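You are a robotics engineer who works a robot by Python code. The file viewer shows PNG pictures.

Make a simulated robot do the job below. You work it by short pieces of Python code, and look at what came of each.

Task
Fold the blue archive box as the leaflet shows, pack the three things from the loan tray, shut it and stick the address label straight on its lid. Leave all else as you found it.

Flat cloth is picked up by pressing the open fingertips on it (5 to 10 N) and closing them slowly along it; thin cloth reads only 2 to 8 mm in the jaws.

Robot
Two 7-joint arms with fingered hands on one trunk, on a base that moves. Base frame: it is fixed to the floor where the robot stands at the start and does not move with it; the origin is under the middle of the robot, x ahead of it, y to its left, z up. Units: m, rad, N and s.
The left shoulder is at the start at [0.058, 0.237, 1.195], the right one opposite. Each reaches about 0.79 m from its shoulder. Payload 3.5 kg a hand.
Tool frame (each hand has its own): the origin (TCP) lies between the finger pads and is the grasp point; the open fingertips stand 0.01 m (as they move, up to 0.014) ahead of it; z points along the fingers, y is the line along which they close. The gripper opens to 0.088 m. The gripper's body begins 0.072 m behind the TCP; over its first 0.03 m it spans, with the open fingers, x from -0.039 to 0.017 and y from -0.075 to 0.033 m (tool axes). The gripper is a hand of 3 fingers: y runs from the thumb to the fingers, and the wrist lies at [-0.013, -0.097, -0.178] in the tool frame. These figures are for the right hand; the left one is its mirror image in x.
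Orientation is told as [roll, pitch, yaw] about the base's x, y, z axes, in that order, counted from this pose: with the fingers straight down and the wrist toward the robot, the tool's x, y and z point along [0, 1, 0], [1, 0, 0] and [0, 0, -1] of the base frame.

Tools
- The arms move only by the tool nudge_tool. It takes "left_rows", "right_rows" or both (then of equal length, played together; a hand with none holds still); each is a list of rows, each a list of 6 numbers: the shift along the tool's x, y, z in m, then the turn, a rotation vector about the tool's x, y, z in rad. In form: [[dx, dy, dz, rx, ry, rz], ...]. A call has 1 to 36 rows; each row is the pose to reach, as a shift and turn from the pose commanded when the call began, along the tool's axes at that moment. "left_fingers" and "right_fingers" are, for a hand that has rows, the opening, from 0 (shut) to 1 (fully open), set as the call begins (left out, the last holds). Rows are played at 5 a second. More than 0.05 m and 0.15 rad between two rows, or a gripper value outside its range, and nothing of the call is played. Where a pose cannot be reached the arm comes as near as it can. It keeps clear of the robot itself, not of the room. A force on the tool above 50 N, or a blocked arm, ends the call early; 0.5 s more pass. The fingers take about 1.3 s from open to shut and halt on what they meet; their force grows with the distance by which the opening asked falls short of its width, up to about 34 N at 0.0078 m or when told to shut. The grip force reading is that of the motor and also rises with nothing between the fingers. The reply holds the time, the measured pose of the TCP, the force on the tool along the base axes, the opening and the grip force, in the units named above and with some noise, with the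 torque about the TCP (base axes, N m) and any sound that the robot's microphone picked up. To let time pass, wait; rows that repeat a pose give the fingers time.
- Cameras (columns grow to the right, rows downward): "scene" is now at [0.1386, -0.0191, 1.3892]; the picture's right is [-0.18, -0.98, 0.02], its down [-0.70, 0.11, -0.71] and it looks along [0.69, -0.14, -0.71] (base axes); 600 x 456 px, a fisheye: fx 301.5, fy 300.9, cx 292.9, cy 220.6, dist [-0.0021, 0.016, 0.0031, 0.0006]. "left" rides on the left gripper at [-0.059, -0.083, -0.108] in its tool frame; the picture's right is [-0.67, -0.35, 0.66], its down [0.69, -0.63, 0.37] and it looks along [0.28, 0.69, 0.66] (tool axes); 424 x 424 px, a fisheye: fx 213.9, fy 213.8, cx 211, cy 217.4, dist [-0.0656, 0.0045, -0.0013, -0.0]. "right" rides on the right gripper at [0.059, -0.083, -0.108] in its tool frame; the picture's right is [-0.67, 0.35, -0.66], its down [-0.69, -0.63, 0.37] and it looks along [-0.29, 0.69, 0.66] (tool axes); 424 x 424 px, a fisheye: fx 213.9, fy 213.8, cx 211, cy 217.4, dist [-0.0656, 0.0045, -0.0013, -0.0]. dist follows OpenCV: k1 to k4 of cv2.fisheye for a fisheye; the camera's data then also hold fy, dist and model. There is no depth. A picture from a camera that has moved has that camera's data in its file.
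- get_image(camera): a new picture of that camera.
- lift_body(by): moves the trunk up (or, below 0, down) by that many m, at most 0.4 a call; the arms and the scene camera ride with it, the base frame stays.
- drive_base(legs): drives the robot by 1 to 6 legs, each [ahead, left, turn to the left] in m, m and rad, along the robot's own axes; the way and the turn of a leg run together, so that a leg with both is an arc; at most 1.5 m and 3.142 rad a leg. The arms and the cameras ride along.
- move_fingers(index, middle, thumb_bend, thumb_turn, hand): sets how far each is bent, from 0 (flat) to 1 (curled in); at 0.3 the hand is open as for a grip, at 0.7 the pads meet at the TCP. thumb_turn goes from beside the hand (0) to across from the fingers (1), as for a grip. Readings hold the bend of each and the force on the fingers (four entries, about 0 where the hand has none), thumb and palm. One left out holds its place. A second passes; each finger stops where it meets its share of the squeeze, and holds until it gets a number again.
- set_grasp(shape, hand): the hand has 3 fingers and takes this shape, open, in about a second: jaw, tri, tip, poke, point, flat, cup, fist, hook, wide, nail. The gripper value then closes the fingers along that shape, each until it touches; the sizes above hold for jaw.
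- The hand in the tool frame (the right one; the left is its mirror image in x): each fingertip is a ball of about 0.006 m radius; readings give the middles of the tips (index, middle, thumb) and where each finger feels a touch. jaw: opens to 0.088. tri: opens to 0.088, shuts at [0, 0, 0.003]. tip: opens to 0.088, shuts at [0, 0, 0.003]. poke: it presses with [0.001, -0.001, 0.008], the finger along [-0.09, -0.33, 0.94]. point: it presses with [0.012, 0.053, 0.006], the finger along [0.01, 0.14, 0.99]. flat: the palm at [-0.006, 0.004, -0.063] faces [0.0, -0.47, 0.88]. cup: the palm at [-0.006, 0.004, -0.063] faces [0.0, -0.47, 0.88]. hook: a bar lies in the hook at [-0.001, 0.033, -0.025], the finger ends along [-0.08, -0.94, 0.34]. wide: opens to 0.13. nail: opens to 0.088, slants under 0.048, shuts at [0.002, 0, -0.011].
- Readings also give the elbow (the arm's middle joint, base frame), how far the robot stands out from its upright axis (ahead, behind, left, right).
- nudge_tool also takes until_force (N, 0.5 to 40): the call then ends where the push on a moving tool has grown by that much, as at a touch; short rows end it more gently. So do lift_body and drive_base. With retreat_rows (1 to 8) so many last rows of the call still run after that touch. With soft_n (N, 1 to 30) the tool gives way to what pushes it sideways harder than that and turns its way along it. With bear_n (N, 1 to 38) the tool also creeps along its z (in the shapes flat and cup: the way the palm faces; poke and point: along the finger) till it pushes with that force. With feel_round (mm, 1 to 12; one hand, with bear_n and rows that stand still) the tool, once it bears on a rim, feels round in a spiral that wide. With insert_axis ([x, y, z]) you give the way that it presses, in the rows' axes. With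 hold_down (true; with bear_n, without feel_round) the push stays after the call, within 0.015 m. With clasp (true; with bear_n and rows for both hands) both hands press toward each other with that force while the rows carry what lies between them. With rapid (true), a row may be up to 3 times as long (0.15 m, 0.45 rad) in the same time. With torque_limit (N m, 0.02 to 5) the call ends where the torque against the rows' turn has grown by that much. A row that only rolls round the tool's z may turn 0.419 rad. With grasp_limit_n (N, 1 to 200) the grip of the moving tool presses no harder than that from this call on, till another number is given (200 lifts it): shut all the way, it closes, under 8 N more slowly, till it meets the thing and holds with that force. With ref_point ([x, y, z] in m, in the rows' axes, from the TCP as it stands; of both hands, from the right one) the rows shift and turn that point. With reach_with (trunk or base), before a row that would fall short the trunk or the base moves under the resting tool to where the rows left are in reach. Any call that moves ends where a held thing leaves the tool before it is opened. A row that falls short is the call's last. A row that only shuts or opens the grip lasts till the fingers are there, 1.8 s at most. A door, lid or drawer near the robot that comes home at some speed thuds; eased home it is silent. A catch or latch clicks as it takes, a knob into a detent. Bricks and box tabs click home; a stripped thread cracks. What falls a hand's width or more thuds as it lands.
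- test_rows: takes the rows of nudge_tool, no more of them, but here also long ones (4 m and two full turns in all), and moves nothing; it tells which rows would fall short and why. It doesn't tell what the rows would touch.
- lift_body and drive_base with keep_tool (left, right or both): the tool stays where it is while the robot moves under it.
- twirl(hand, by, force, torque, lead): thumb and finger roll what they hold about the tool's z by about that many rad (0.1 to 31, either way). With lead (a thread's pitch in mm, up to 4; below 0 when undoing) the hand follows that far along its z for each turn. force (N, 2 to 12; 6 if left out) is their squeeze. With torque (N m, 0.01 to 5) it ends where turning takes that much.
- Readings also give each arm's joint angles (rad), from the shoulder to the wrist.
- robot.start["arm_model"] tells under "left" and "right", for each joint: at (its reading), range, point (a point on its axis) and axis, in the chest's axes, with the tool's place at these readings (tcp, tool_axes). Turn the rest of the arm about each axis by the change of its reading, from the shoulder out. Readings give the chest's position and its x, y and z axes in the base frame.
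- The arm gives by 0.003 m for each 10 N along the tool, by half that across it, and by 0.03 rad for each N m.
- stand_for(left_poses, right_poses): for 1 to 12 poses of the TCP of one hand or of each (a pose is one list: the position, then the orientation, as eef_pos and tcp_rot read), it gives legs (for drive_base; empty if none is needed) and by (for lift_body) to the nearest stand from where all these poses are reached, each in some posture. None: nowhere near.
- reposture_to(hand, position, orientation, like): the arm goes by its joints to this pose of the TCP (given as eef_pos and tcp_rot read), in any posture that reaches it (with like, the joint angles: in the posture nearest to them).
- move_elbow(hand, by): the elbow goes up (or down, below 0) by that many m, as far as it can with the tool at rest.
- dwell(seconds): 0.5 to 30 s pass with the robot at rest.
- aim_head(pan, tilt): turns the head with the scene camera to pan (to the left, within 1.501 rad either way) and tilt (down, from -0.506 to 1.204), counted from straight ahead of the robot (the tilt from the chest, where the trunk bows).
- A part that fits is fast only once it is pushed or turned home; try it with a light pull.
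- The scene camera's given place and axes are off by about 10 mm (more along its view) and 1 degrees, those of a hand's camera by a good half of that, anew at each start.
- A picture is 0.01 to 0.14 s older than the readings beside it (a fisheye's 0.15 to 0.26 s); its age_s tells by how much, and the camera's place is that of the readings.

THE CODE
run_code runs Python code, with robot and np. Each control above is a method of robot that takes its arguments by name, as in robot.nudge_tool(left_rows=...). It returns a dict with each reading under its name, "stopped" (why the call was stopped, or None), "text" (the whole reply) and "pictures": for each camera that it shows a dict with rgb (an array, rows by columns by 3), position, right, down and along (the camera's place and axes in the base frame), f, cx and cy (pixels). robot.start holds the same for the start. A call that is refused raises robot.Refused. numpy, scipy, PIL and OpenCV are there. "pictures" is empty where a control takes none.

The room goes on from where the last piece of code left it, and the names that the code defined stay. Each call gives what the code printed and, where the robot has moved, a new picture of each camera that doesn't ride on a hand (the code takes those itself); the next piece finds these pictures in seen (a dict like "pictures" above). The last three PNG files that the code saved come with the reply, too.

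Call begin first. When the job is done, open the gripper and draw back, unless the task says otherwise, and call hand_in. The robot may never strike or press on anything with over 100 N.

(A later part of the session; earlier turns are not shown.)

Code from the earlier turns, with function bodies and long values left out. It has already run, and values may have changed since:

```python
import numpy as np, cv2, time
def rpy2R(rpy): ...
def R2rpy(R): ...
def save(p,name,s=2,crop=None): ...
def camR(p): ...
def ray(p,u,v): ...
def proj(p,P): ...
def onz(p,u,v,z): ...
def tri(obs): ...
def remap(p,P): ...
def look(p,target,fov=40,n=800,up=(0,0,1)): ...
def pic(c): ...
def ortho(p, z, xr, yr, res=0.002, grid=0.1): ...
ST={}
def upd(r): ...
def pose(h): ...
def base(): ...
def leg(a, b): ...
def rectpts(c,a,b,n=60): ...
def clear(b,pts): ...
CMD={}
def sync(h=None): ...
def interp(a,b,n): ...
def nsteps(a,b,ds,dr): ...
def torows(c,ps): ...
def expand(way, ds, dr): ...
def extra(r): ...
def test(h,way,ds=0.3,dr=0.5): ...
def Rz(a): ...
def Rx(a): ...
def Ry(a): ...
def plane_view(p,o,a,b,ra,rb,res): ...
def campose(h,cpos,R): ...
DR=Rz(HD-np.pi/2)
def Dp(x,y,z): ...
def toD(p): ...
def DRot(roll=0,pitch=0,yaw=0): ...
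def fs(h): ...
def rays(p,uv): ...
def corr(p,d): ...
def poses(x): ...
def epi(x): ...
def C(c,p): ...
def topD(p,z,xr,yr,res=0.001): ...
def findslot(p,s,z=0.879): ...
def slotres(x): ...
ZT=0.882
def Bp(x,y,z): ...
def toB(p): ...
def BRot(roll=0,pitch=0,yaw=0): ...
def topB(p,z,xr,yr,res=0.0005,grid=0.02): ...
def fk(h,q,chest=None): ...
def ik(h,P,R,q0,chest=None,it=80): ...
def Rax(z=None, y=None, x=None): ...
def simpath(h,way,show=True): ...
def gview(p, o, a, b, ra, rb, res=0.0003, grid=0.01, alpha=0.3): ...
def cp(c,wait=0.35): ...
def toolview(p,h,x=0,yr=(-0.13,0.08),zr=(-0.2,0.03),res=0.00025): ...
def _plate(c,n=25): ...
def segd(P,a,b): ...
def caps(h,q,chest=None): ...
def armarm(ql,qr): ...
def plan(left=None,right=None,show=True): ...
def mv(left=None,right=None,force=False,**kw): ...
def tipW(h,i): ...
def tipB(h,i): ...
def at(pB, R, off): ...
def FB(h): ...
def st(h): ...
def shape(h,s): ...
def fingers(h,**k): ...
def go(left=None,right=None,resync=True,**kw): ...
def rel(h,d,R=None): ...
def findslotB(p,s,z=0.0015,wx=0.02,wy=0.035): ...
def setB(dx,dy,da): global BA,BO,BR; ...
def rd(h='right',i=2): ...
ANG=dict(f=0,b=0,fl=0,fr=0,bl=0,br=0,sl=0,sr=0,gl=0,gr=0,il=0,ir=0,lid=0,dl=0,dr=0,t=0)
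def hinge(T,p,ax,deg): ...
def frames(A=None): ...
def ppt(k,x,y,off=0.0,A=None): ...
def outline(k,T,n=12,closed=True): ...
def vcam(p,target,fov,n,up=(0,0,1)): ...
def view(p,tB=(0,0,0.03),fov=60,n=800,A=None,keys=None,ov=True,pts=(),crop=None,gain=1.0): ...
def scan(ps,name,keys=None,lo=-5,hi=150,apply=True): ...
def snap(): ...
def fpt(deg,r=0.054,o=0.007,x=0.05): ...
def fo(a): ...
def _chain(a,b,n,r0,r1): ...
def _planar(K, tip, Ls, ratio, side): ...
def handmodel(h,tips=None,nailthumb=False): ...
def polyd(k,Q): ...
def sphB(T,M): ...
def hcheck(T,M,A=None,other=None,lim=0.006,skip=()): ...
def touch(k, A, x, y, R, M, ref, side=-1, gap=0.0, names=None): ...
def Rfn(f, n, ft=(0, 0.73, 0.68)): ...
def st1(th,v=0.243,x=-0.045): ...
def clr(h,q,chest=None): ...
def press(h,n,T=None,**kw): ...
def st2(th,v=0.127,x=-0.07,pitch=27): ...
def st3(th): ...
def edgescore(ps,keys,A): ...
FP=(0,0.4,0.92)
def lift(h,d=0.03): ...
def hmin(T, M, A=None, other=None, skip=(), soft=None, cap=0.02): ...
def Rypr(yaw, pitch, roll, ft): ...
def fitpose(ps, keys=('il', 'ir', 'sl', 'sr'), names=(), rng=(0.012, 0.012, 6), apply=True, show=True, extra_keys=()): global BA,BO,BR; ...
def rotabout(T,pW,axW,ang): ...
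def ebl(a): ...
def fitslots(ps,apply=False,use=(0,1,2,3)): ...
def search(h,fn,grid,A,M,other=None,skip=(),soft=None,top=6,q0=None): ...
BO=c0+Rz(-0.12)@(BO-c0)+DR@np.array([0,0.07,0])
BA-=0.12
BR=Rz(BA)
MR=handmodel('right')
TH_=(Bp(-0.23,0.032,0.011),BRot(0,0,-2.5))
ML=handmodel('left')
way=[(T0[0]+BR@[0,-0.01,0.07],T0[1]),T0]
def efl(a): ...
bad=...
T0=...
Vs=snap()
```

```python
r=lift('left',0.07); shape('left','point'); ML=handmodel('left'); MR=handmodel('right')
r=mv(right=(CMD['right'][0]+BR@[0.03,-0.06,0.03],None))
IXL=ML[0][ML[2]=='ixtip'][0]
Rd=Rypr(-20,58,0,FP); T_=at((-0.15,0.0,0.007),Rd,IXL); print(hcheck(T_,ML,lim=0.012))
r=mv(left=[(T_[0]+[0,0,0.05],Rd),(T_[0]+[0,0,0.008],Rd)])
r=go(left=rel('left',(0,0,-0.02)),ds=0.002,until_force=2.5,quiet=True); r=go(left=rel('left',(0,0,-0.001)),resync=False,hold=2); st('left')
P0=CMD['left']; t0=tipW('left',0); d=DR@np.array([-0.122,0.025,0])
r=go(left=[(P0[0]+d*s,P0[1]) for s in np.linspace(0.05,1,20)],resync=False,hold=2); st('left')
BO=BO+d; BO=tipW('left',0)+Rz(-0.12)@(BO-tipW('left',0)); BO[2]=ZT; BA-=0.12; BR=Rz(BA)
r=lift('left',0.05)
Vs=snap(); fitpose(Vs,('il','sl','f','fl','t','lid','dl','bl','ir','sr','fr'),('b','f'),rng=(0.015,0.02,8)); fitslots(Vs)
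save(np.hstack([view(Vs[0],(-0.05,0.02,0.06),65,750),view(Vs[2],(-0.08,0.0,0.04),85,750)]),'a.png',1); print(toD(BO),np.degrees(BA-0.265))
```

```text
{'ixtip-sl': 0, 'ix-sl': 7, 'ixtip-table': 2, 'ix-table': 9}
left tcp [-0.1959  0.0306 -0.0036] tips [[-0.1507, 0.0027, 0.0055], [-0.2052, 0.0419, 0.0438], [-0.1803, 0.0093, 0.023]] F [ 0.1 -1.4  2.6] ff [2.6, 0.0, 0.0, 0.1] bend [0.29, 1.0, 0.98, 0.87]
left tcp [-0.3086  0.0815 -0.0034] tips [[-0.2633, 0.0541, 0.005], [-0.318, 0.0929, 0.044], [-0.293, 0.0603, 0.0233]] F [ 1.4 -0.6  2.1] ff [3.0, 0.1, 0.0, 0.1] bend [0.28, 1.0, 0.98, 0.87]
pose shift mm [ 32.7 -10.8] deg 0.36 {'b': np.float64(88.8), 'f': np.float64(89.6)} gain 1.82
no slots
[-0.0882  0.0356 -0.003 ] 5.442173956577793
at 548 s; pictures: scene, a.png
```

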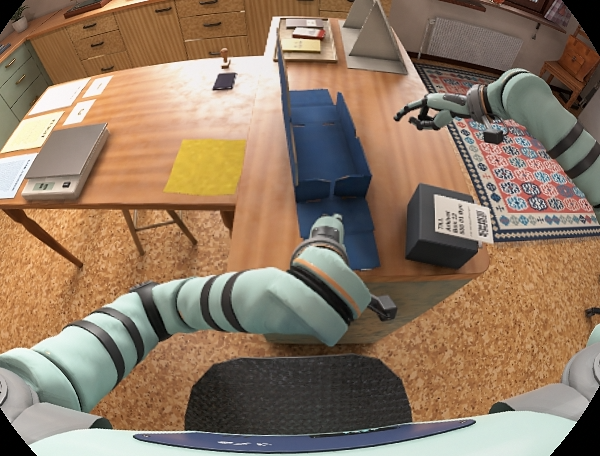

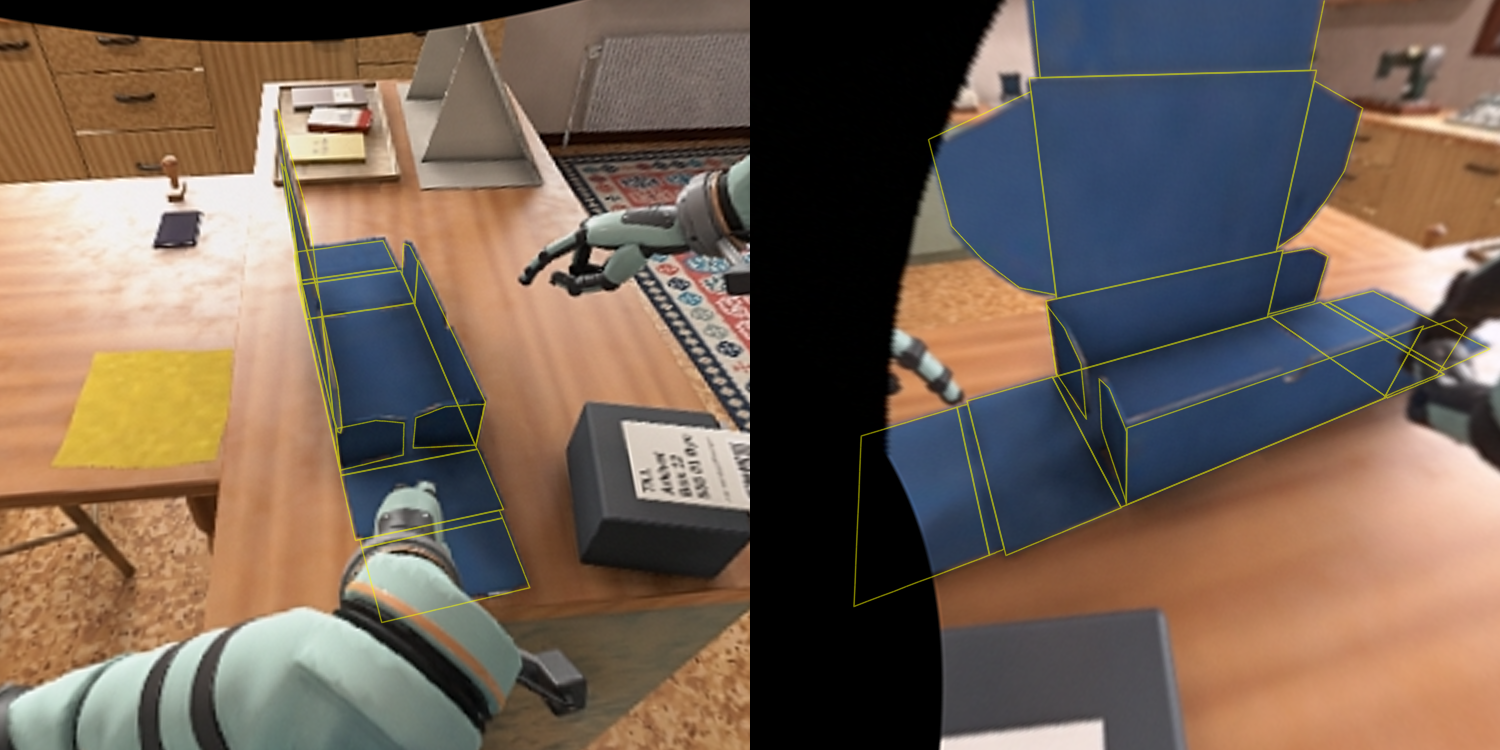

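```python
T_=at((-0.14,0.0,0.007),Rypr(-12,56,0,FP),IXL); print(hcheck(T_,ML,lim=0.012))
r=mv(left=[(T_[0]+[0,0,0.03],T_[1]),(T_[0]+[0,0,0.007],T_[1])])
r=go(left=rel('left',(0,0,-0.02)),ds=0.002,until_force=3,quiet=True); r=go(left=rel('left',(0,0,-0.0025)),resync=False,hold=2); st('left')
P0=CMD['left']; d=DR@np.array([-0.045,0.01,0])
r=go(left=[(P0[0]+d*s,P0[1]) for s in np.linspace(0.1,1,10)],resync=False,hold=2); st('left')
BO=BO+d*0.85
r=lift('left',0.05); r=mv(left=(CMD['left'][0]+BR@[0.0,0.16,0.03],Rypr(-40,50,0,FP)))
Vs=snap(); fitpose(Vs,('il','sl','f','fl','t','lid','dl','bl','ir','sr','fr'),('b','f'),rng=(0.012,0.012,5)); fitslots(Vs)
save(np.hstack([view(Vs[0],(-0.05,0.02,0.06),70,750),view(Vs[2],(-0.08,0.0,0.04),85,750)]),'a.png',1); print(toD(BO),np.degrees(BA-0.265))
save(topB(Vs[0],-0.001,(-0.32,-0.08),(-0.16,0.12),0.0005),'b.png',1)
```

```text
{'ixtip-sl': 0, 'ix-sl': 7, 'ixtip-table': 2, 'ix-table': 9}
left tcp [-0.1876  0.0208 -0.0066] tips [[-0.139, -0.0004, 0.0039], [-0.2003, 0.031, 0.0403], [-0.1703, 0.0021, 0.0209]] F [-2.4  0.9  4.6] ff [4.8, 0.0, 0.0, 0.1] bend [0.28, 1.0, 0.98, 0.87]
left tcp [-0.2302  0.0364 -0.005 ] tips [[-0.1816, 0.0152, 0.0055], [-0.243, 0.0466, 0.0419], [-0.2129, 0.0177, 0.0225]] F [ 1.  -1.9  5.3] ff [4.7, 0.0, 0.1, 0.0] bend [0.29, 1.0, 0.98, 0.87]
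left {'ik': 0.117, 'leaflet': 0.637, 'holder': 0.162, 'table': 0.062} q [ 0.15 -0.36 -0.03  2.47  0.99 -2.25  0.23] elbow [-0.44  0.23  0.  ]
arm-arm 0.235
Traceback (most recent call last):
  File "code85", line 8, in <module>
    r=lift('left',0.05); r=mv(left=(CMD['left'][0]+BR@[0.0,0.16,0.03],Rypr(-40,50,0,FP)))
                           ~~^^^^^^^^^^^^^^^^^^^^^^^^^^^^^^^^^^^^^^^^^^^^^^^^^^^^^^^^^^^^
RuntimeError: plan check failed
at 555 s; pictures: scene
```

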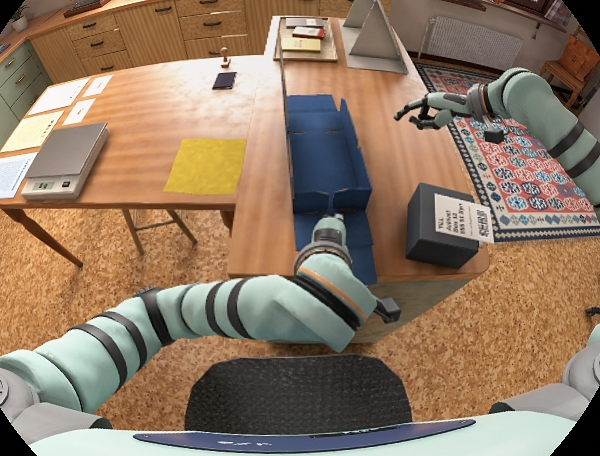

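```python
r=upd(robot.drive_base(legs=[[-0.07,0.0,0.0]])); sync(); print(r['stopped'],toD(np.r_[base()[:2],0]))
r=mv(left=(Bp(-0.24,0.0,0.1),BRot(0,0,-np.pi/2-0.1)))
r=upd(robot.move_elbow(hand='left',by=0.15)); sync(); print(toB(r['left_elbow']),r['left_joint angles'])
r=mv(left=(Bp(-0.22,0.16,0.1),BRot(0,0,-2.4)))
Vs=snap(); fitpose(Vs,('il','sl','f','fl','t','lid','dl','bl','ir','sr','fr'),('b','f'),rng=(0.012,0.012,5)); fitslots(Vs)
save(np.hstack([view(Vs[0],(-0.05,0.02,0.06),60,750),view(Vs[2],(-0.08,0.0,0.04),85,750)]),'a.png',1); print(toD(BO),np.degrees(BA-0.265))
save(topB(Vs[0],-0.001,(-0.32,-0.08),(-0.16,0.12),0.0005),'b.png',1)
```

```text
None [-0.7349  0.0981 -0.885 ]
left {'ik': 0.015, 'leaflet': 0.637, 'holder': 0.128, 'table': 0.113} q [ 0.63 -0.36 -0.7   1.97  0.76 -2.82  1.87] elbow [-0.41  0.2   0.05]
arm-arm 0.158
Traceback (most recent call last):
  File "code86", line 3, in <module>
    r=mv(left=(Bp(-0.24,0.0,0.1),BRot(0,0,-np.pi/2-0.1)))
RuntimeError: plan check failed
at 556 s; pictures: scene
```

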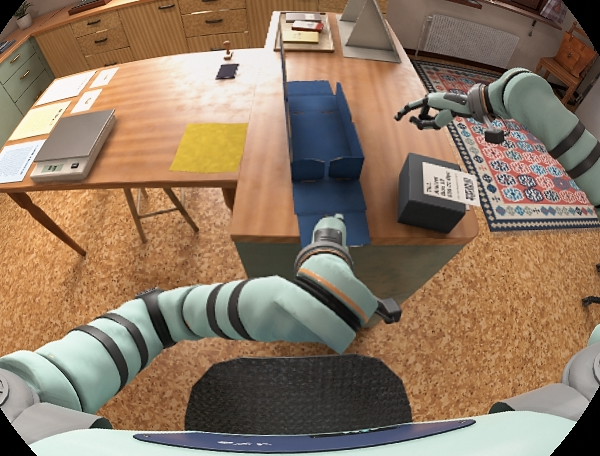

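```python
print(toB(ST['left_elbow']),ST['left_joint angles'])
r=upd(robot.move_elbow(hand='left',by=0.22)); sync(); print(toB(r['left_elbow']),r['left_joint angles'],extra(r))
r=mv(left=[(Bp(-0.24,0.02,0.1),BRot(0,0,-np.pi/2-0.2)),(Bp(-0.22,0.16,0.1),BRot(0,0,-2.4))]); print(toB(r['left_elbow']),r['left_joint angles'])
Vs=snap(); fitpose(Vs,('il','sl','f','fl','t','lid','dl','bl','ir','sr','fr'),('b','f'),rng=(0.012,0.012,5)); fitslots(Vs)
save(np.hstack([view(Vs[0],(-0.05,0.02,0.06),55,750),view(Vs[2],(-0.08,0.0,0.04),80,750)]),'a.png',1); print(toD(BO),np.degrees(BA-0.265))
save(topB(Vs[0],-0.001,(-0.32,-0.08),(-0.16,0.12),0.0005),'b.png',1)
```

```text
[-0.3515  0.306   0.0394] [0.728, 0.07, -1.077, 2.206, 0.991, -2.784, 2.283]
[-0.3246  0.307   0.0549] [0.806, 0.112, -1.117, 2.21, 1.145, -2.859, 2.459] left hand out of reach, approached as far as the arm can: row 1
left {'ik': 0.031, 'leaflet': 0.645, 'holder': 0.14, 'table': 0.112} q [ 0.38 -0.36 -0.11  2.4   1.25 -2.82  0.73] elbow [-0.45  0.22  0.02]
arm-arm 0.181
Traceback (most recent call last):
  File "code87", line 4, in <module>
    r=mv(left=[(Bp(-0.24,0.02,0.1),BRot(0,0,-np.pi/2-0.2)),(Bp(-0.22,0.16,0.1),BRot(0,0,-2.4))]); print(toB(r['left_elbow']),r['left_joint angles'])
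RuntimeError: plan check failed
at 557 s; pictures: scene
```

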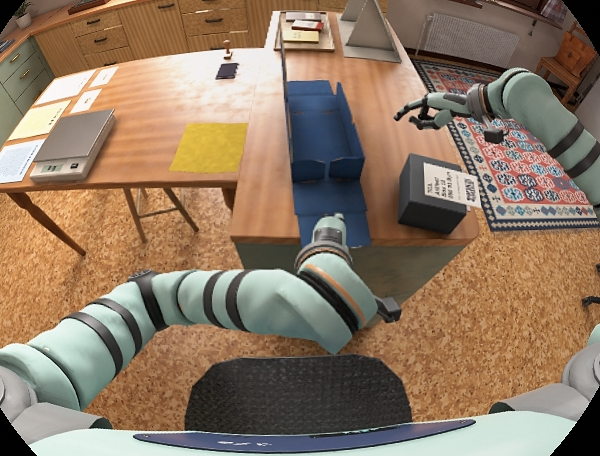

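```python
st('left')
c_=tipW('left',0)
for yw in (-0.4,-0.7):
    for d in ((0,0,0.03),(0.04,0,0.04),(0.04,0.05,0.04)):
        T_=rotabout(CMD['left'],c_,[0,0,1],yw); T_=(T_[0]+BR@np.array(d),T_[1]); print(yw,d,hcheck(T_,ML,lim=0.015),end=' '); plan(left=T_)
```

```text
left tcp [-0.2643  0.029   0.0411] tips [[-0.2157, 0.0077, 0.0512], [-0.2768, 0.0389, 0.0881], [-0.2468, 0.0101, 0.0684]] F [ 1.5  0.1 -0.5] ff [0.1, 0.1, 0.1, 0.0] bend [0.29, 1.0, 0.98, 0.87]
-0.4 (0, 0, 0.03) {} left {'ik': 0.0, 'leaflet': 0.683, 'holder': 0.147, 'table': 0.104} q [ 1.1   0.49 -1.15  2.37  1.07 -2.1   1.96] elbow [-0.25  0.39  0.15]
arm-arm 0.214
-0.4 (0.04, 0, 0.04) {} left {'ik': 0.0, 'leaflet': 0.645, 'holder': 0.145, 'table': 0.106} q [ 1.14  0.55 -1.09  2.28  1.07 -1.93  1.81] elbow [-0.24  0.4   0.17]
arm-arm 0.208
-0.4 (0.04, 0.05, 0.04) {} left {'ik': 0.0, 'leaflet': 0.666, 'holder': 0.156, 'table': 0.103} q [ 1.06  0.71 -1.03  2.41  1.07 -1.86  1.74] elbow [-0.26  0.45  0.17]
arm-arm 0.223
-0.7 (0, 0, 0.03) {} left {'ik': 0.0, 'leaflet': 0.676, 'holder': 0.145, 'table': 0.1} q [ 1.15  0.71 -1.16  2.36  1.   -1.53  1.48] elbow [-0.24  0.44  0.19]
arm-arm 0.215
-0.7 (0.04, 0, 0.04) {} left {'ik': 0.0, 'leaflet': 0.638, 'holder': 0.144, 'table': 0.101} q [ 1.18  0.74 -1.1   2.25  1.06 -1.41  1.33] elbow [-0.24  0.45  0.2 ]
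arm-arm 0.211
-0.7 (0.04, 0.05, 0.04) {'ix-dl': 13} left {'ik': 0.0, 'leaflet': 0.659, 'holder': 0.154, 'table': 0.101} q [ 1.11  0.92 -1.06  2.35  1.07 -1.31  1.25] elbow [-0.27  0.5   0.21]
arm-arm 0.222
at 557 s; pictures: none, as the robot has not moved
```

```python
T_=rotabout(CMD['left'],c_,[0,0,1],-0.7); T_=(T_[0]+BR@np.array([0.02,0,0.04]),T_[1])
r=mv(left=T_); print(toB(r['left_elbow']),r['left_joint angles'])
r=mv(left=(Bp(-0.23,0.1,0.11),BRot(0,0,-2.5))); print(toB(r['left_elbow']),r['left_joint angles'])
r=upd(robot.drive_base(legs=[[0.02,-0.10,0.0]])); sync(); print(r['stopped'],toD(np.r_[base()[:2],0]))
r=mv(left=(Bp(-0.23,0.12,0.11),BRot(0,0,-2.5))); print(toB(r['left_elbow']),r['left_joint angles'])
Vs=snap(); fitpose(Vs,('il','sl','f','fl','t','lid','dl','bl','ir','sr','fr'),('b','f'),rng=(0.012,0.012,5)); fitslots(Vs)
save(np.hstack([view(Vs[0],(-0.05,0.02,0.06),55,750),view(Vs[1],(-0.15,0.0,0.04),90,750)]),'a.png',1); print(toD(BO),np.degrees(BA-0.265))
save(topB(Vs[0],-0.001,(-0.32,-0.08),(-0.16,0.12),0.0005),'b.png',1)
```

```text
[-0.2471  0.4417  0.1747] [1.115, 0.691, -1.045, 2.318, 1.073, -1.546, 1.372]
[-0.2405  0.4641  0.2334] [1.258, 0.831, -1.002, 2.365, 1.464, -1.623, 1.391]
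None [-0.7115 -0.0001 -0.885 ]
[-0.3496  0.3256  0.0413] [0.543, 0.393, -0.068, 2.517, 2.157, -2.8, 1.388]
pose shift mm [11.4 -8.5] deg -2.47 {'b': np.float64(88.4), 'f': np.float64(88.9)} gain 1.31
no slots
[-0.1142  0.0367 -0.003 ] 2.9768416902200894
at 564 s; pictures: scene, a.png, b.png
```

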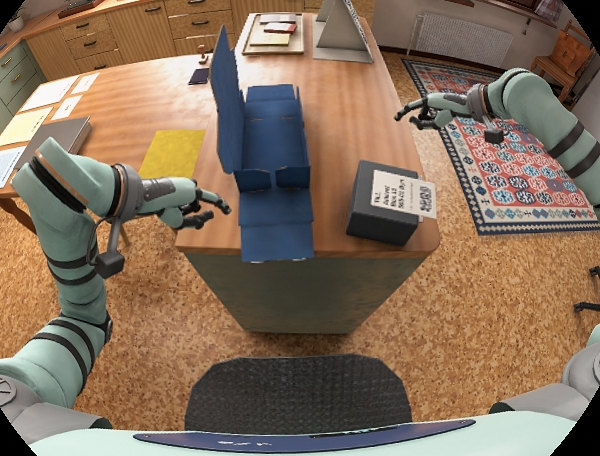

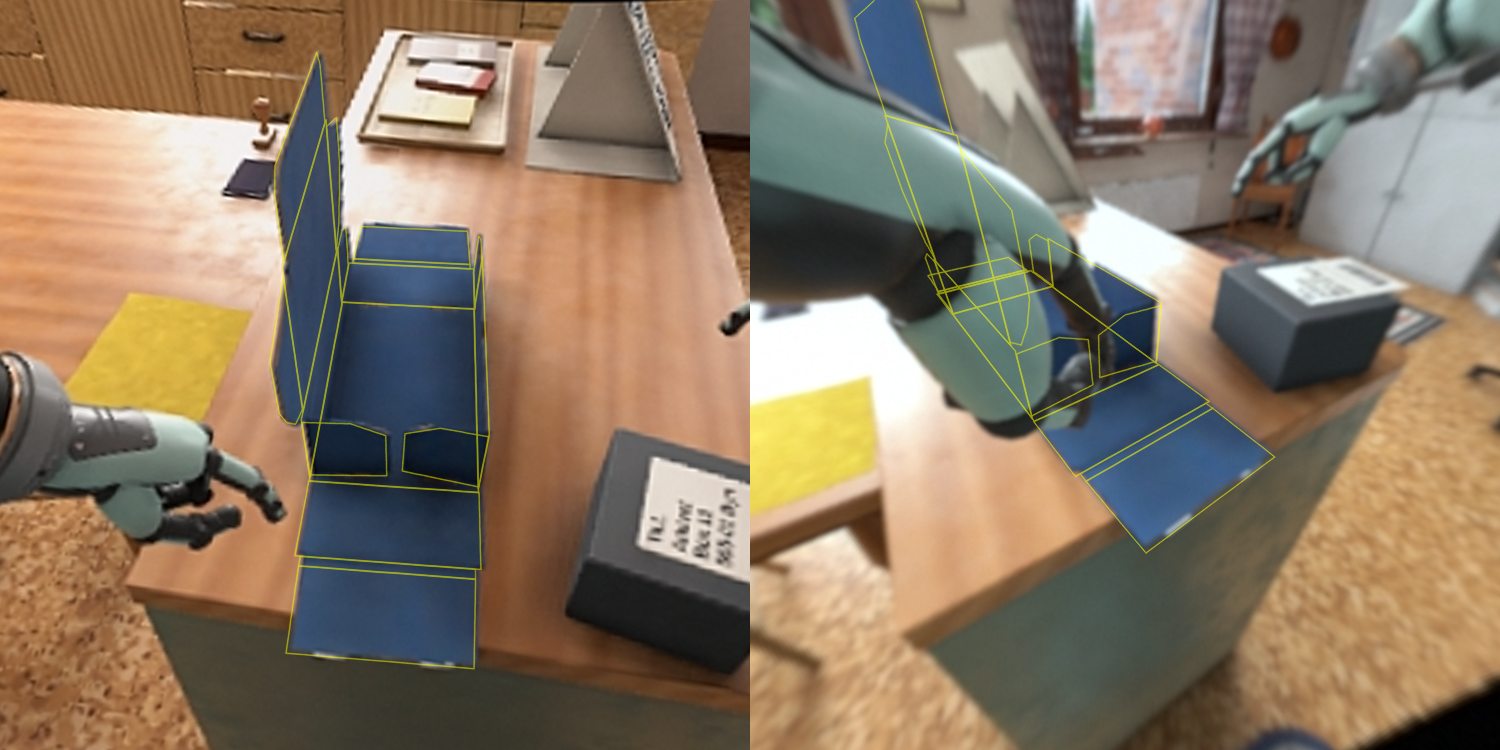

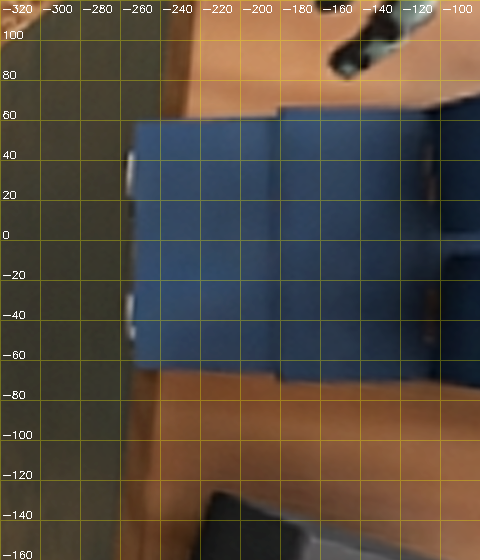

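```python
setB(0.002,-0.0015,0)
T_=(Bp(-0.14,0.19,0.07),BRot(0,0,-2.6)); print([hcheck(x,ML,lim=0.02) for x in expand({'left':[T_]},0.03,0.15)['left']]); plan(left=T_)
r=mv(left=T_); print(toB(r['left_elbow']),r['left_joint angles'])
r=upd(robot.move_elbow(hand='left',by=0.2)); sync(); print(toB(r['left_elbow']),r['left_joint angles'],extra(r))
```

```text
[{}, {}, {}, {}, {}]
left {'ik': 0.0, 'leaflet': 0.625, 'holder': 0.24, 'table': 0.09} q [ 0.59  0.21  0.28  2.02  2.04 -2.82  0.66] elbow [-0.37  0.28  0.03]
arm-arm 0.37
[-0.3787  0.3174  0.0406] [0.541, 0.365, 0.187, 2.051, 1.943, -2.538, 0.527]
[-0.3842  0.4924  0.2371] [0.764, 1.302, -0.642, 2.063, 1.815, -1.162, 0.168]
at 568 s; pictures: scene
```

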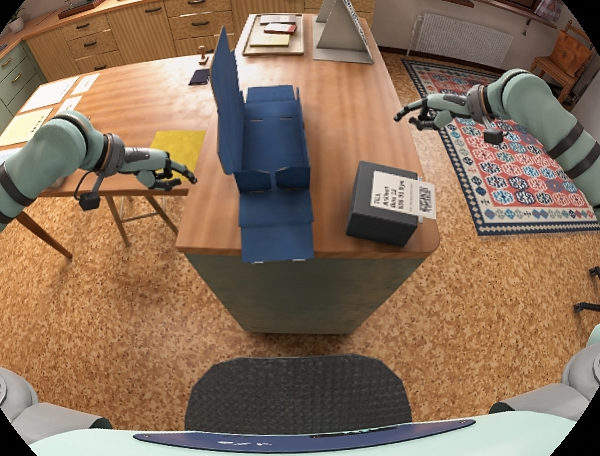

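```python
shape('left','nail'); shape('right','jaw'); r=go(left=(None,None),right=(None,None),lf=0.4,rf=0.15,hold=4); fingers('left',index=0.95)
ML=handmodel('left',nailthumb=True); MR=handmodel('right'); print(fs('left')[:2],fs('right')[:2])
def chainL(u,n='l'):
    # u: 0..91 raises the outer wall (inner hinges flexed), beyond that rolls the inner wall over
    if u<=91: return {'s'+n:u,'g'+n:min(14,max(u,0)*0.48),'i'+n:min(12,max(u,0)*0.42)}
    return {'s'+n:91,'g'+n:14+(u-91)*0.5,'i'+n:12+(u-91)*0.5}
def s1(u):
    pt=np.interp(u,[0,50],[-0.6,0.0]); x=np.interp(u,[0,20],[-0.2475,-0.243])
    return touch('il',chainL(u),x,0.003,BRot(0,pt,-np.pi/2),ML,'thtip',gap=0.0015*np.clip((u-80)/40,0,1))
for u in (-3,0,15,30,60,91,110,135): print(u,toB(s1(u)[0]+s1(u)[1]@ML[0][ML[2]=='thtip'][0]).round(3),hcheck(s1(u),ML,chainL(max(u,0)),lim=0.007))
RT=MR[0][MR[2]=='mdtip'][0]
def hp(x,y,yaw,lean,roll):
    R=BRot(roll,lean,yaw); T_=at((x,y,0.008),R,RT); z=(sphB(T_,MR)[:,2]-MR[1]).min(); return (T_[0]+[0,0,0.001-z],R)
print(search('right',hp,((0.03,0.05,0.07),(-0.01,),(-0.8,-0.5,-0.2,0.1),(0,-0.15),(0,0.25,-0.25)),chainL(150),MR,(s1(135),ML),('base','table'),top=10))
```

```text
([0.94, 0.93, 0.43, 1.0], [[-0.0042, -0.0094, -0.0416], [0.007, -0.0032, -0.0408], [0.0003, -0.0236, -0.0106]]) ([0.64, 0.64, 0.65, 1.0], [[0.0053, 0.0128, 0.003], [-0.0086, 0.012, 0.0024], [0.0004, -0.0132, 0.0032]])
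-3 [-0.247  0.003 -0.014] {'thtip-il': 7, 'md-il': 7, 'ix-il': 6, 'thtip-table': -19, 'th-table': -25}
0 [-0.247  0.003 -0.007] {'thtip-il': 0, 'th-il': 2, 'thtip-table': -12, 'th-table': -18}
15 [-0.238  0.003  0.04 ] {'thtip-il': 0, 'th-il': 4}
30 [-0.214  0.003  0.079] {'thtip-il': 0, 'th-il': 6}
60 [-0.162  0.003  0.118] {'thtip-il': 0, 'th-il': 7}
91 [-0.094  0.003  0.126] {'thtip-il': 0, 'ix-il': 7}
110 [-0.078  0.003  0.118] {'thtip-il': 1, 'th-il': 7}
135 [-0.062  0.003  0.1  ] {'thtip-il': 2, 'th-il': 5}
[(np.float64(16.3), 'cam-il', (0.07, -0.01, -0.8, -0.15, 0), [1.4, -0.9, 0.1]), (np.float64(15.1), 'cam-other', (0.05, -0.01, -0.8, -0.15, 0), [1.3, -0.9, 0.2]), (np.float64(12.4), 'thenar-f', (0.05, -0.01, -0.5, 0, 0), [1.7, -1.2, -0.3]), (np.float64(12.4), 'thenar-f', (0.03, -0.01, -0.5, 0, 0), [1.7, -1.2, -0.2]), (np.float64(11.7), 'thenar-f', (0.05, -0.01, -0.8, 0, 0.25), [1.8, -1.1, -0.0]), (np.float64(11.7), 'thenar-f', (0.03, -0.01, -0.8, 0, 0.25), [1.7, -1.1, 0.1]), (np.float64(11.0), 'cam-il', (0.07, -0.01, -0.5, 0, -0.25), [1.4, -1.0, -0.2]), (np.float64(8.6), 'palm-other', (0.03, -0.01, -0.8, -0.15, 0), [1.3, -1.0, 0.3]), (np.float64(7.5), 'thenar-f', (0.05, -0.01, -0.2, 0, -0.25), [1.7, -1.1, -0.6]), (np.float64(7.5), 'thenar-f', (0.03, -0.01, -0.2, 0, -0.25), [1.6, -1.1, -0.5])]
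at 574 s; pictures: scene
```

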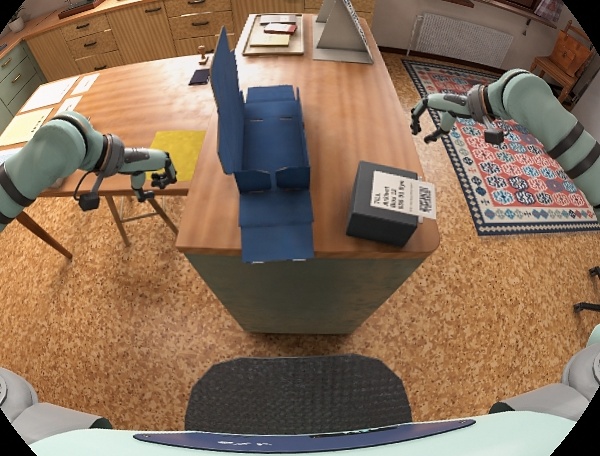

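```python
TH_=hp(0.055,-0.012,-0.55,0,0); print(hcheck(TH_,MR,lim=0.012,skip=('base','table')))
r=mv(right=(TH_[0]+[0,0,0.10],TH_[1])); press('right',14,TH_); MR=handmodel('right')
def s1(u):
    pt=np.interp(u,[0,50],[-0.6,0.0]); x=np.interp(u,[0,20],[-0.2475,-0.243])
    return touch('il',chainL(u),x,0.008,BRot(0,pt,-np.pi/2-0.15),ML,'thtip',gap=0.0015*np.clip((u-80)/40,0,1))
T0=s1(-2)
way=[(Bp(-0.2,0.11,0.07),BRot(0,0,-2.2)),(Bp(-0.22,0.03,0.06),BRot(0,-0.2,-1.85)),(T0[0]+BR@[-0.035,0,0.04],T0[1]),(T0[0]+BR@[-0.035,0,0.0],T0[1])]
print([hcheck(x,ML,lim=0.008,skip=('table',)) for x in expand({'left':way},0.03,0.15)['left']])
for n in (2,4): plan(left=way[:n])
plan(left=way+[s1(u) for u in (0,30,60,91,135)]); print(test('left',way+[s1(u) for u in (0,30,60,91,135)],0.06,0.3))
```

```text
{'thenar-f': 12}
right tcp [ 0.0406 -0.0162  0.0102] tips [[0.0417, -0.0056, 0.0084], [0.0543, -0.0119, 0.0074], [0.0362, -0.0227, 0.0095]] F [ 0.5 -0.2 12.5] ff [3.0, 1.9, 0.1, 0.1] bend [0.68, 0.66, 0.65, 1.0]
[{}, {}, {}, {}, {}, {}, {}, {}, {}, {}, {}, {}]
left {'ik': 0.0, 'leaflet': 0.631, 'holder': 0.142, 'table': 0.112} q [ 0.98  0.69 -1.1   2.45  1.05 -2.19  2.12] elbow [-0.29  0.35  0.15]
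arm-arm 0.138
left {'ik': 0.0, 'leaflet': 0.631, 'holder': 0.122, 'table': 0.047} q [ 0.84  0.49 -1.6   2.29  0.32 -2.41  2.48] elbow [-0.33  0.31  0.08]
arm-arm 0.138
left {'ik': 0.0, 'leaflet': 0.444, 'holder': 0.111, 'table': 0.043} q [ 1.17  0.47 -0.78  1.64  1.2  -1.93  1.58] elbow [-0.25  0.28  0.18]
arm-arm 0.021
every row is in reach
left fingertips at the last pose, as now bent (base frame): [[0.606, 0.04, 1.013], [0.611, 0.052, 1.012], [0.591, 0.042, 0.983]]
at 582 s; pictures: scene
```

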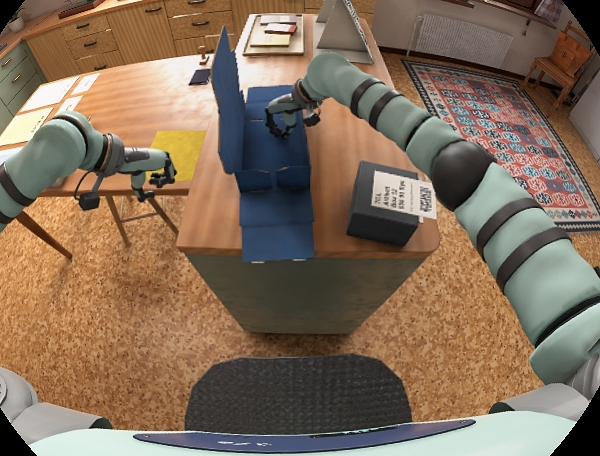

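```python
r=mv(left=way,force=True,ds=0.025); print(toB(r['left_elbow']),r['left_joint angles'])
r=mv(left=(T0[0]+BR@[-0.012,0,0],T0[1]),force=True,ds=0.008); rd('left')
r=mv(left=T0,force=True,ds=0.003,until_force=3); rd('left')
r=mv(left=[s1(u) for u in np.arange(0,31,3)],resync=False,force=True,hold=1); rd('left')
Vs=snap(); save(np.hstack([view(Vs[0],(-0.15,0.0,0.04),55,700,A=chainL(30),keys=['sl','gl','il','fl','bl']),view(Vs[1],(-0.17,0.0,0.05),90,700,A=chainL(30),keys=['sl','gl','il','fl','bl'])]),'a.png',1)
```

```text
[-0.3278  0.3088  0.0807] [0.833, 0.496, -1.59, 2.313, 0.318, -2.405, 2.461]
[-0.2586  0.0092 -0.0118] [-0.9 -1.4 -0.5] 0.0 0.42 [0.0003, -0.0236, -0.0106]
[-0.2461  0.0077 -0.0122] [-0.   0.2 -0.1] 0.0 0.42 [0.0003, -0.0236, -0.0106]
[-0.2167  0.0053  0.0779] [-0.5  0.1 -2.4] 1.0 0.42 [-0.0014, -0.0251, -0.0107]
at 591 s; pictures: scene, a.png
```

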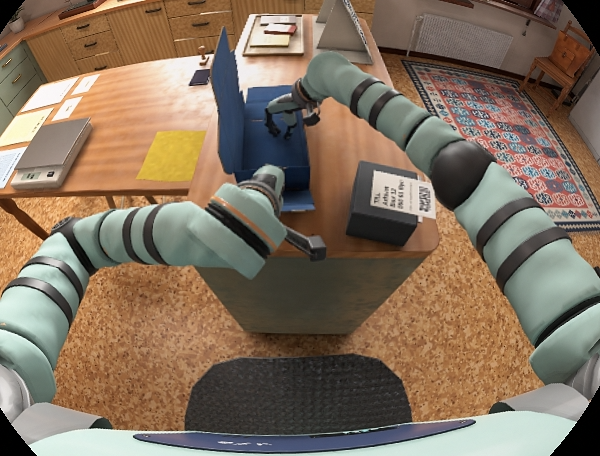

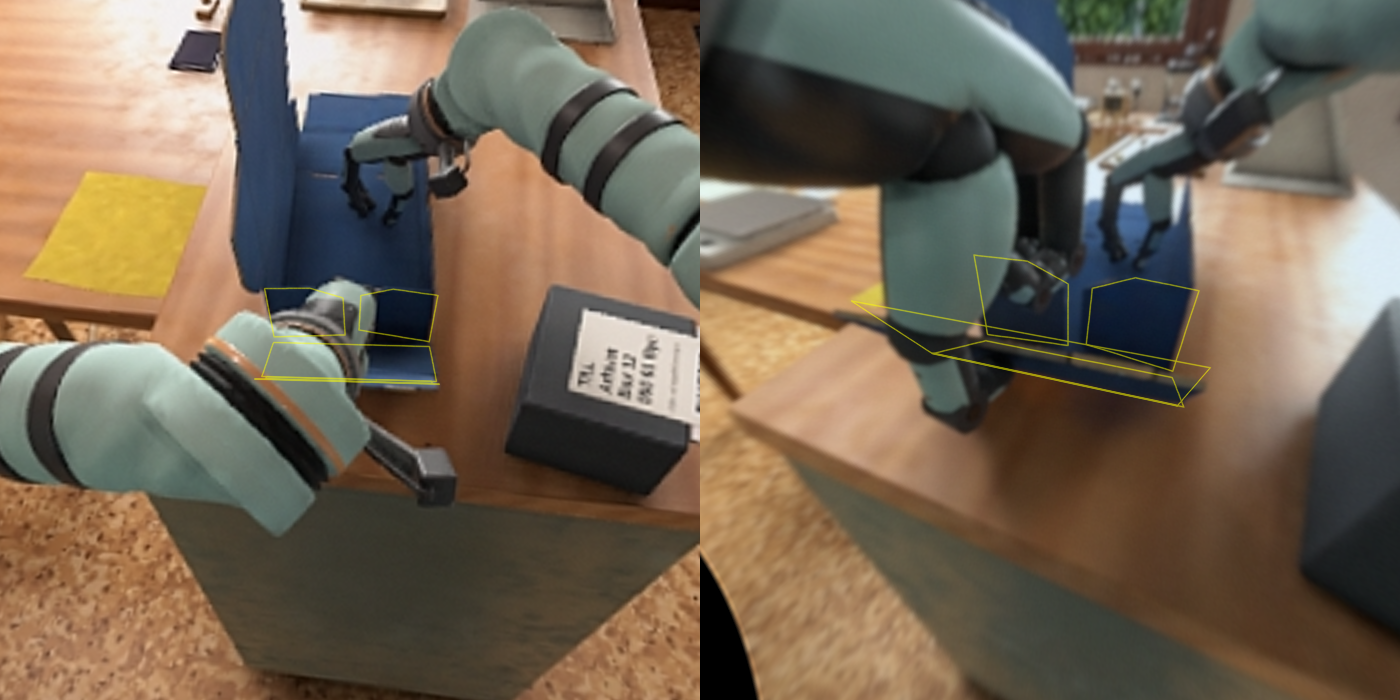

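```python
for a0,a in ((33,55),(58,80),(83,95),(99,115)):
    r=mv(left=[s1(u) for u in np.linspace(a0,a,7)],resync=False,hold=2); print(a,end=' '); rd('left')
    if r['stopped'] or np.linalg.norm(FB('left'))>7: break
Vs=snap(); K=['sl','gl','il','fl','bl','f']
save(np.hstack([view(Vs[1],(-0.11,0.0,0.07),90,750,A=chainL(a),keys=K),view(Vs[2],(-0.1,0.0,0.07),90,750,A=chainL(a),keys=K)]),'a.png',1); st('right')
```

```text
55 [-0.1714  0.0054  0.1141] [-2.4 -0.4  0.1] 0.8 0.42 [-0.0014, -0.0251, -0.0107]
80 [-0.1189  0.0046  0.1283] [-0.5  0.6  0.1] 0.7 0.42 [-0.0014, -0.0251, -0.0107]
95 [-0.0908  0.0035  0.1248] [-1.7 -0.7 -0.1] 1.5 0.42 [-0.0014, -0.0251, -0.0107]
115 [-0.0757  0.0061  0.1138] [-1.8 -0.1  1. ] 1.6 0.42 [-0.0014, -0.0251, -0.0107]
right tcp [ 0.0402 -0.0172  0.0105] tips [[0.0414, -0.0036, 0.0079], [0.0541, -0.0122, 0.0079], [0.0332, -0.0292, 0.0084]] F [ 0.6 -0.3 14.6] ff [7.0, 0.1, 0.0, 0.0] bend [0.64, 0.65, 0.63, 1.0]
at 599 s; pictures: scene, a.png
```

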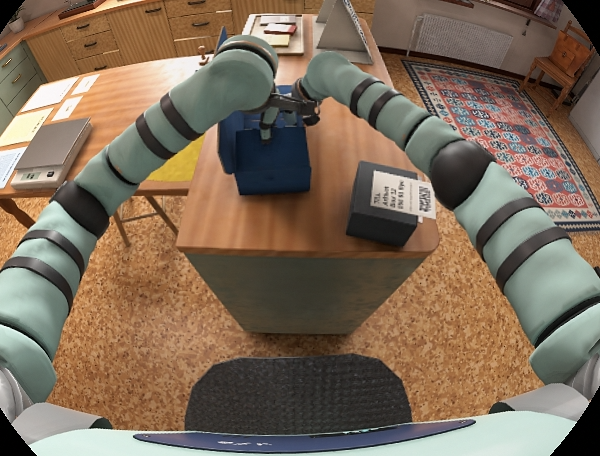

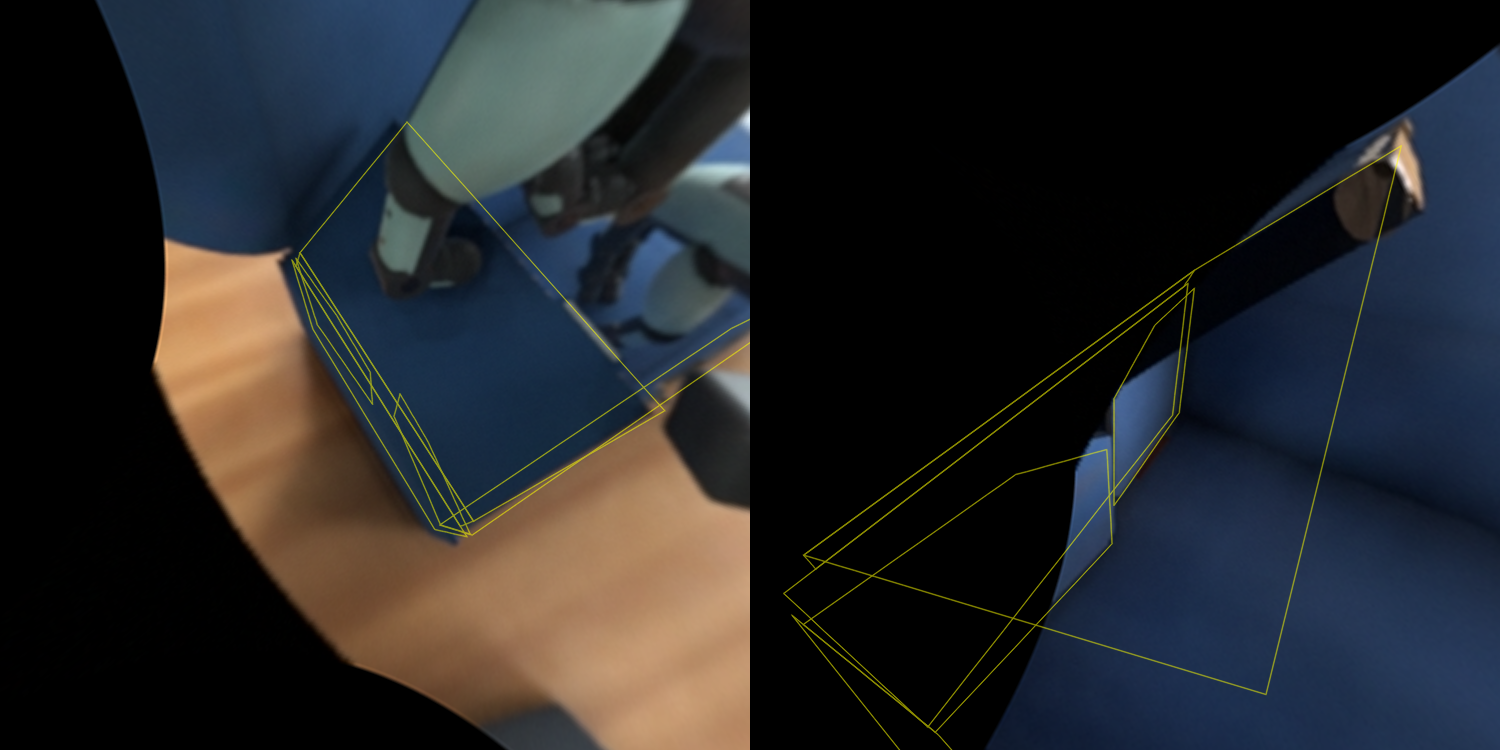

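```python
MR=handmodel('right')
for u in (105,115,125,135,150,170): print(u,hcheck(pose('right'),MR,chainL(u),lim=0.02,skip=('base','table','f')))
print(toB(Vs[2]['position']),ppt('il',-0.256,-0.062,0,chainL(115)))
save(look(Vs[0],Bp(-0.06,-0.04,0.1),22,700),'a.png',1)
```

```text
105 {'cam-il': -8}
115 {'cam-il': -11}
125 {'cam-il': 1}
135 {'cam-il': 12}
150 {}
170 {}
[-0.0599 -0.0644  0.123 ] [-0.0592 -0.062   0.1165]
at 599 s; pictures: a.png
```

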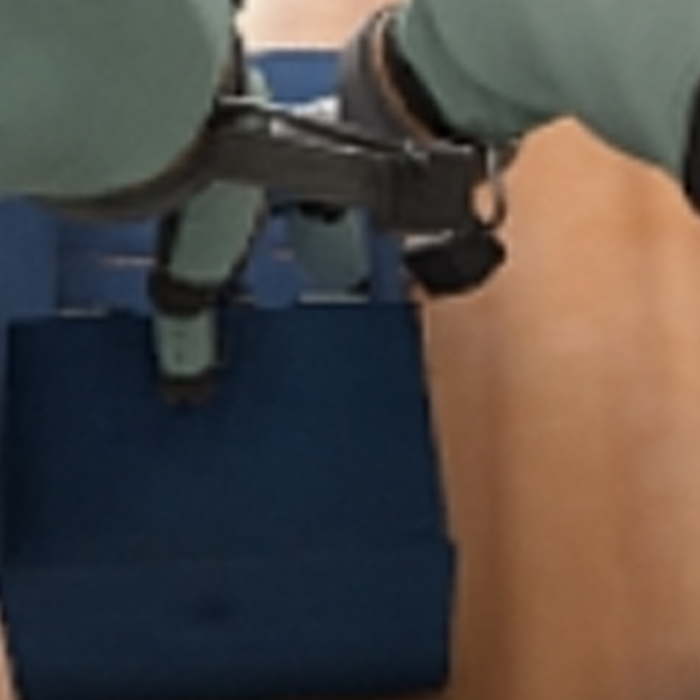

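```python
sync('right'); c_=(tipW('right',0)+tipW('right',2))/2
r=go(right=[rotabout(CMD['right'],c_,[0,0,1],a) for a in np.linspace(0.04,0.3,7)],resync=False,hold=4,bear_n=14,hold_down=True); st('right'); MR=handmodel('right')
for u in (105,115,125): print(u,hcheck(pose('right'),MR,chainL(u),lim=0.02,skip=('base','table')))
for a0,a in ((118,135),(138,152)):
    r=mv(left=[s1(u) for u in np.linspace(a0,a,7)],resync=False,hold=2); print(a,end=' '); rd('left')
    if r['stopped'] or np.linalg.norm(FB('left'))>7: break
Vs=snap(); a_=view(Vs[1],(-0.11,0.0,0.06),90,750,A=chainL(a),keys=K)
r=mv(left=[s1(u) for u in list(np.arange(146,90,-8))+list(np.arange(88,40,-5))],resync=False); rd('left')
Vs=snap(); save(np.hstack([a_,view(Vs[1],(-0.14,0.0,0.06),90,750,A={'sl':55,'gl':20,'il':20},keys=K)]),'a.png',1)
```

```text
right tcp [ 0.0391 -0.018   0.0113] tips [[0.0371, -0.0045, 0.0088], [0.0514, -0.01, 0.0086], [0.0331, -0.0293, 0.0084]] F [-3.3  1.1 16.9] ff [2.7, 0.0, 0.0, 0.0] bend [0.64, 0.65, 0.64, 1.0]
105 {'thenar-f': 8, 'th-f': 13, 'cam-il': 12}
115 {'thenar-f': 8, 'th-f': 13, 'cam-il': 8}
125 {'thenar-f': 8, 'th-f': 13, 'cam-il': 10}
135 [-0.0647  0.0072  0.1   ] [-0.8  0.7  1.7] 1.7 0.42 [0.0005, -0.0258, -0.0107]
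152 [-0.055   0.0038  0.0855] [ 0.1 -1.2  1.2] 1.2 0.43 [-0.0015, -0.0238, -0.0117]
[-0.1932  0.0048  0.0999] [-0.1  0.9  2.5] 0.1 0.42 [-0.0004, -0.0236, -0.011]
at 609 s; pictures: scene, a.png
```

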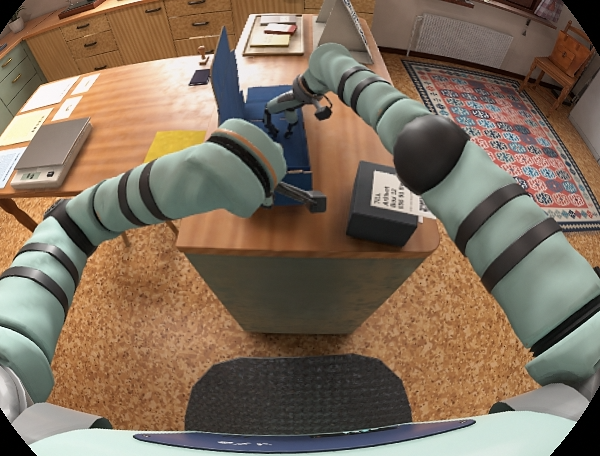

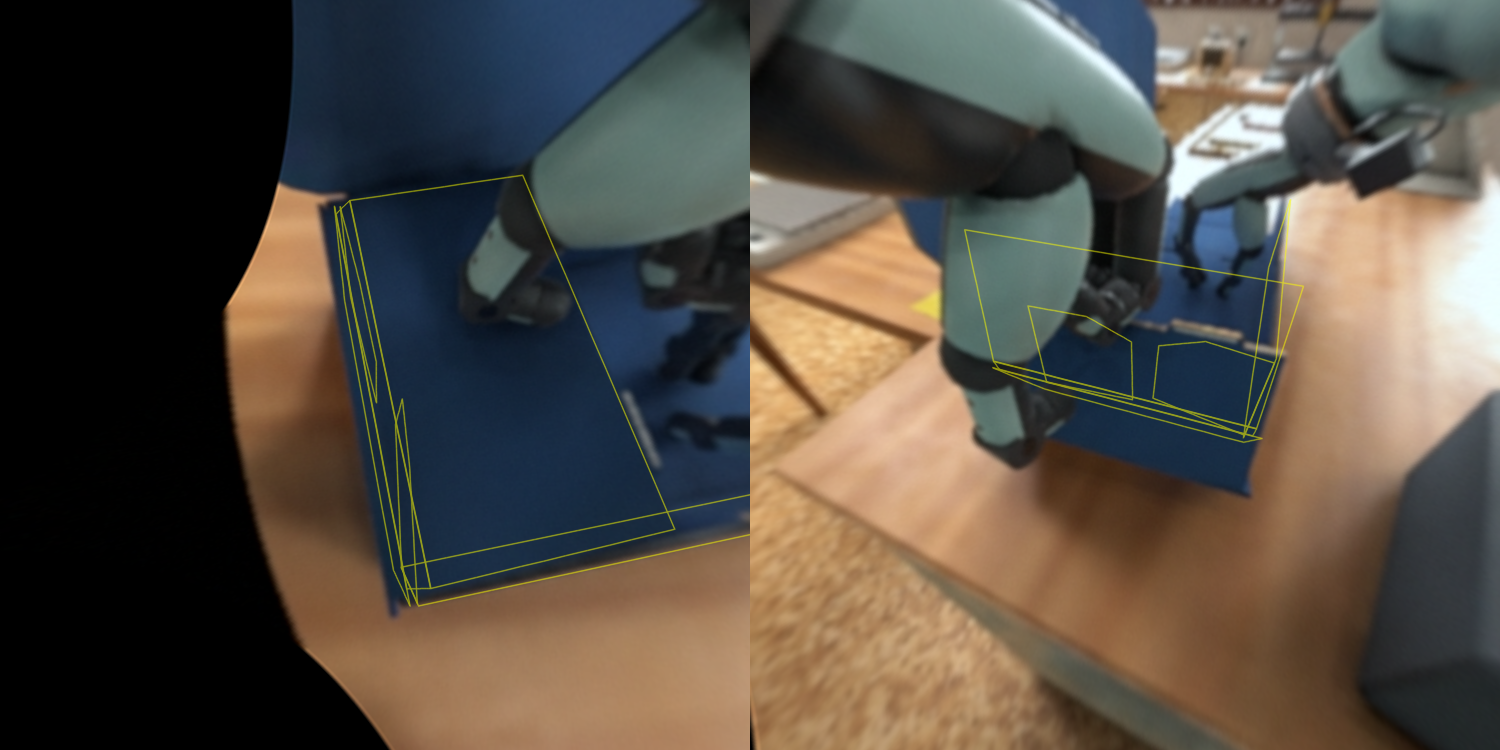

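```python
r=mv(left=(Bp(-0.215,0.07,0.115),BRot(0,0,-2.2))); print(toB(r['left_elbow']),r['left_joint angles'])
shape('left','jaw'); Vs=snap()
best=[]
for s_ in range(30,70,2):
    for gi in range(10,70,3): best.append((edgescore(Vs[:2],['sl','il'],{'sl':s_,'gl':gi/2,'il':gi/2}),s_,gi))
best.sort(reverse=True); print(best[:5]); ANG.update(sl=best[0][1],gl=best[0][2]/2,il=best[0][2]/2)
fitpose(Vs[:2],('il','sl','f','t','lid','dl','ir','sr','fr'),('b','f','sl','il'),rng=(0.003,0.003,1.5))
save(np.hstack([view(Vs[0],(-0.1,0.0,0.06),45,750),view(Vs[1],(-0.13,0.0,0.05),85,750)]),'a.png',1)
```

```text
[-0.3087  0.3935  0.1637] [0.894, 0.819, -0.602, 2.445, 1.576, -2.039, 1.494]
[(np.float64(0.3342632963262696), 48, 46), (np.float64(0.3304273266875485), 46, 52), (np.float64(0.3303533207601196), 50, 40), (np.float64(0.32959171039434254), 48, 52), (np.float64(0.32833796357134676), 46, 49)]
pose shift mm [2.8 1. ] deg 0.92 {'b': np.float64(88.5), 'f': np.float64(88.6), 'sl': np.float64(45.3), 'il': np.float64(27.1)} gain 1.02
at 612 s; pictures: scene, a.png
```

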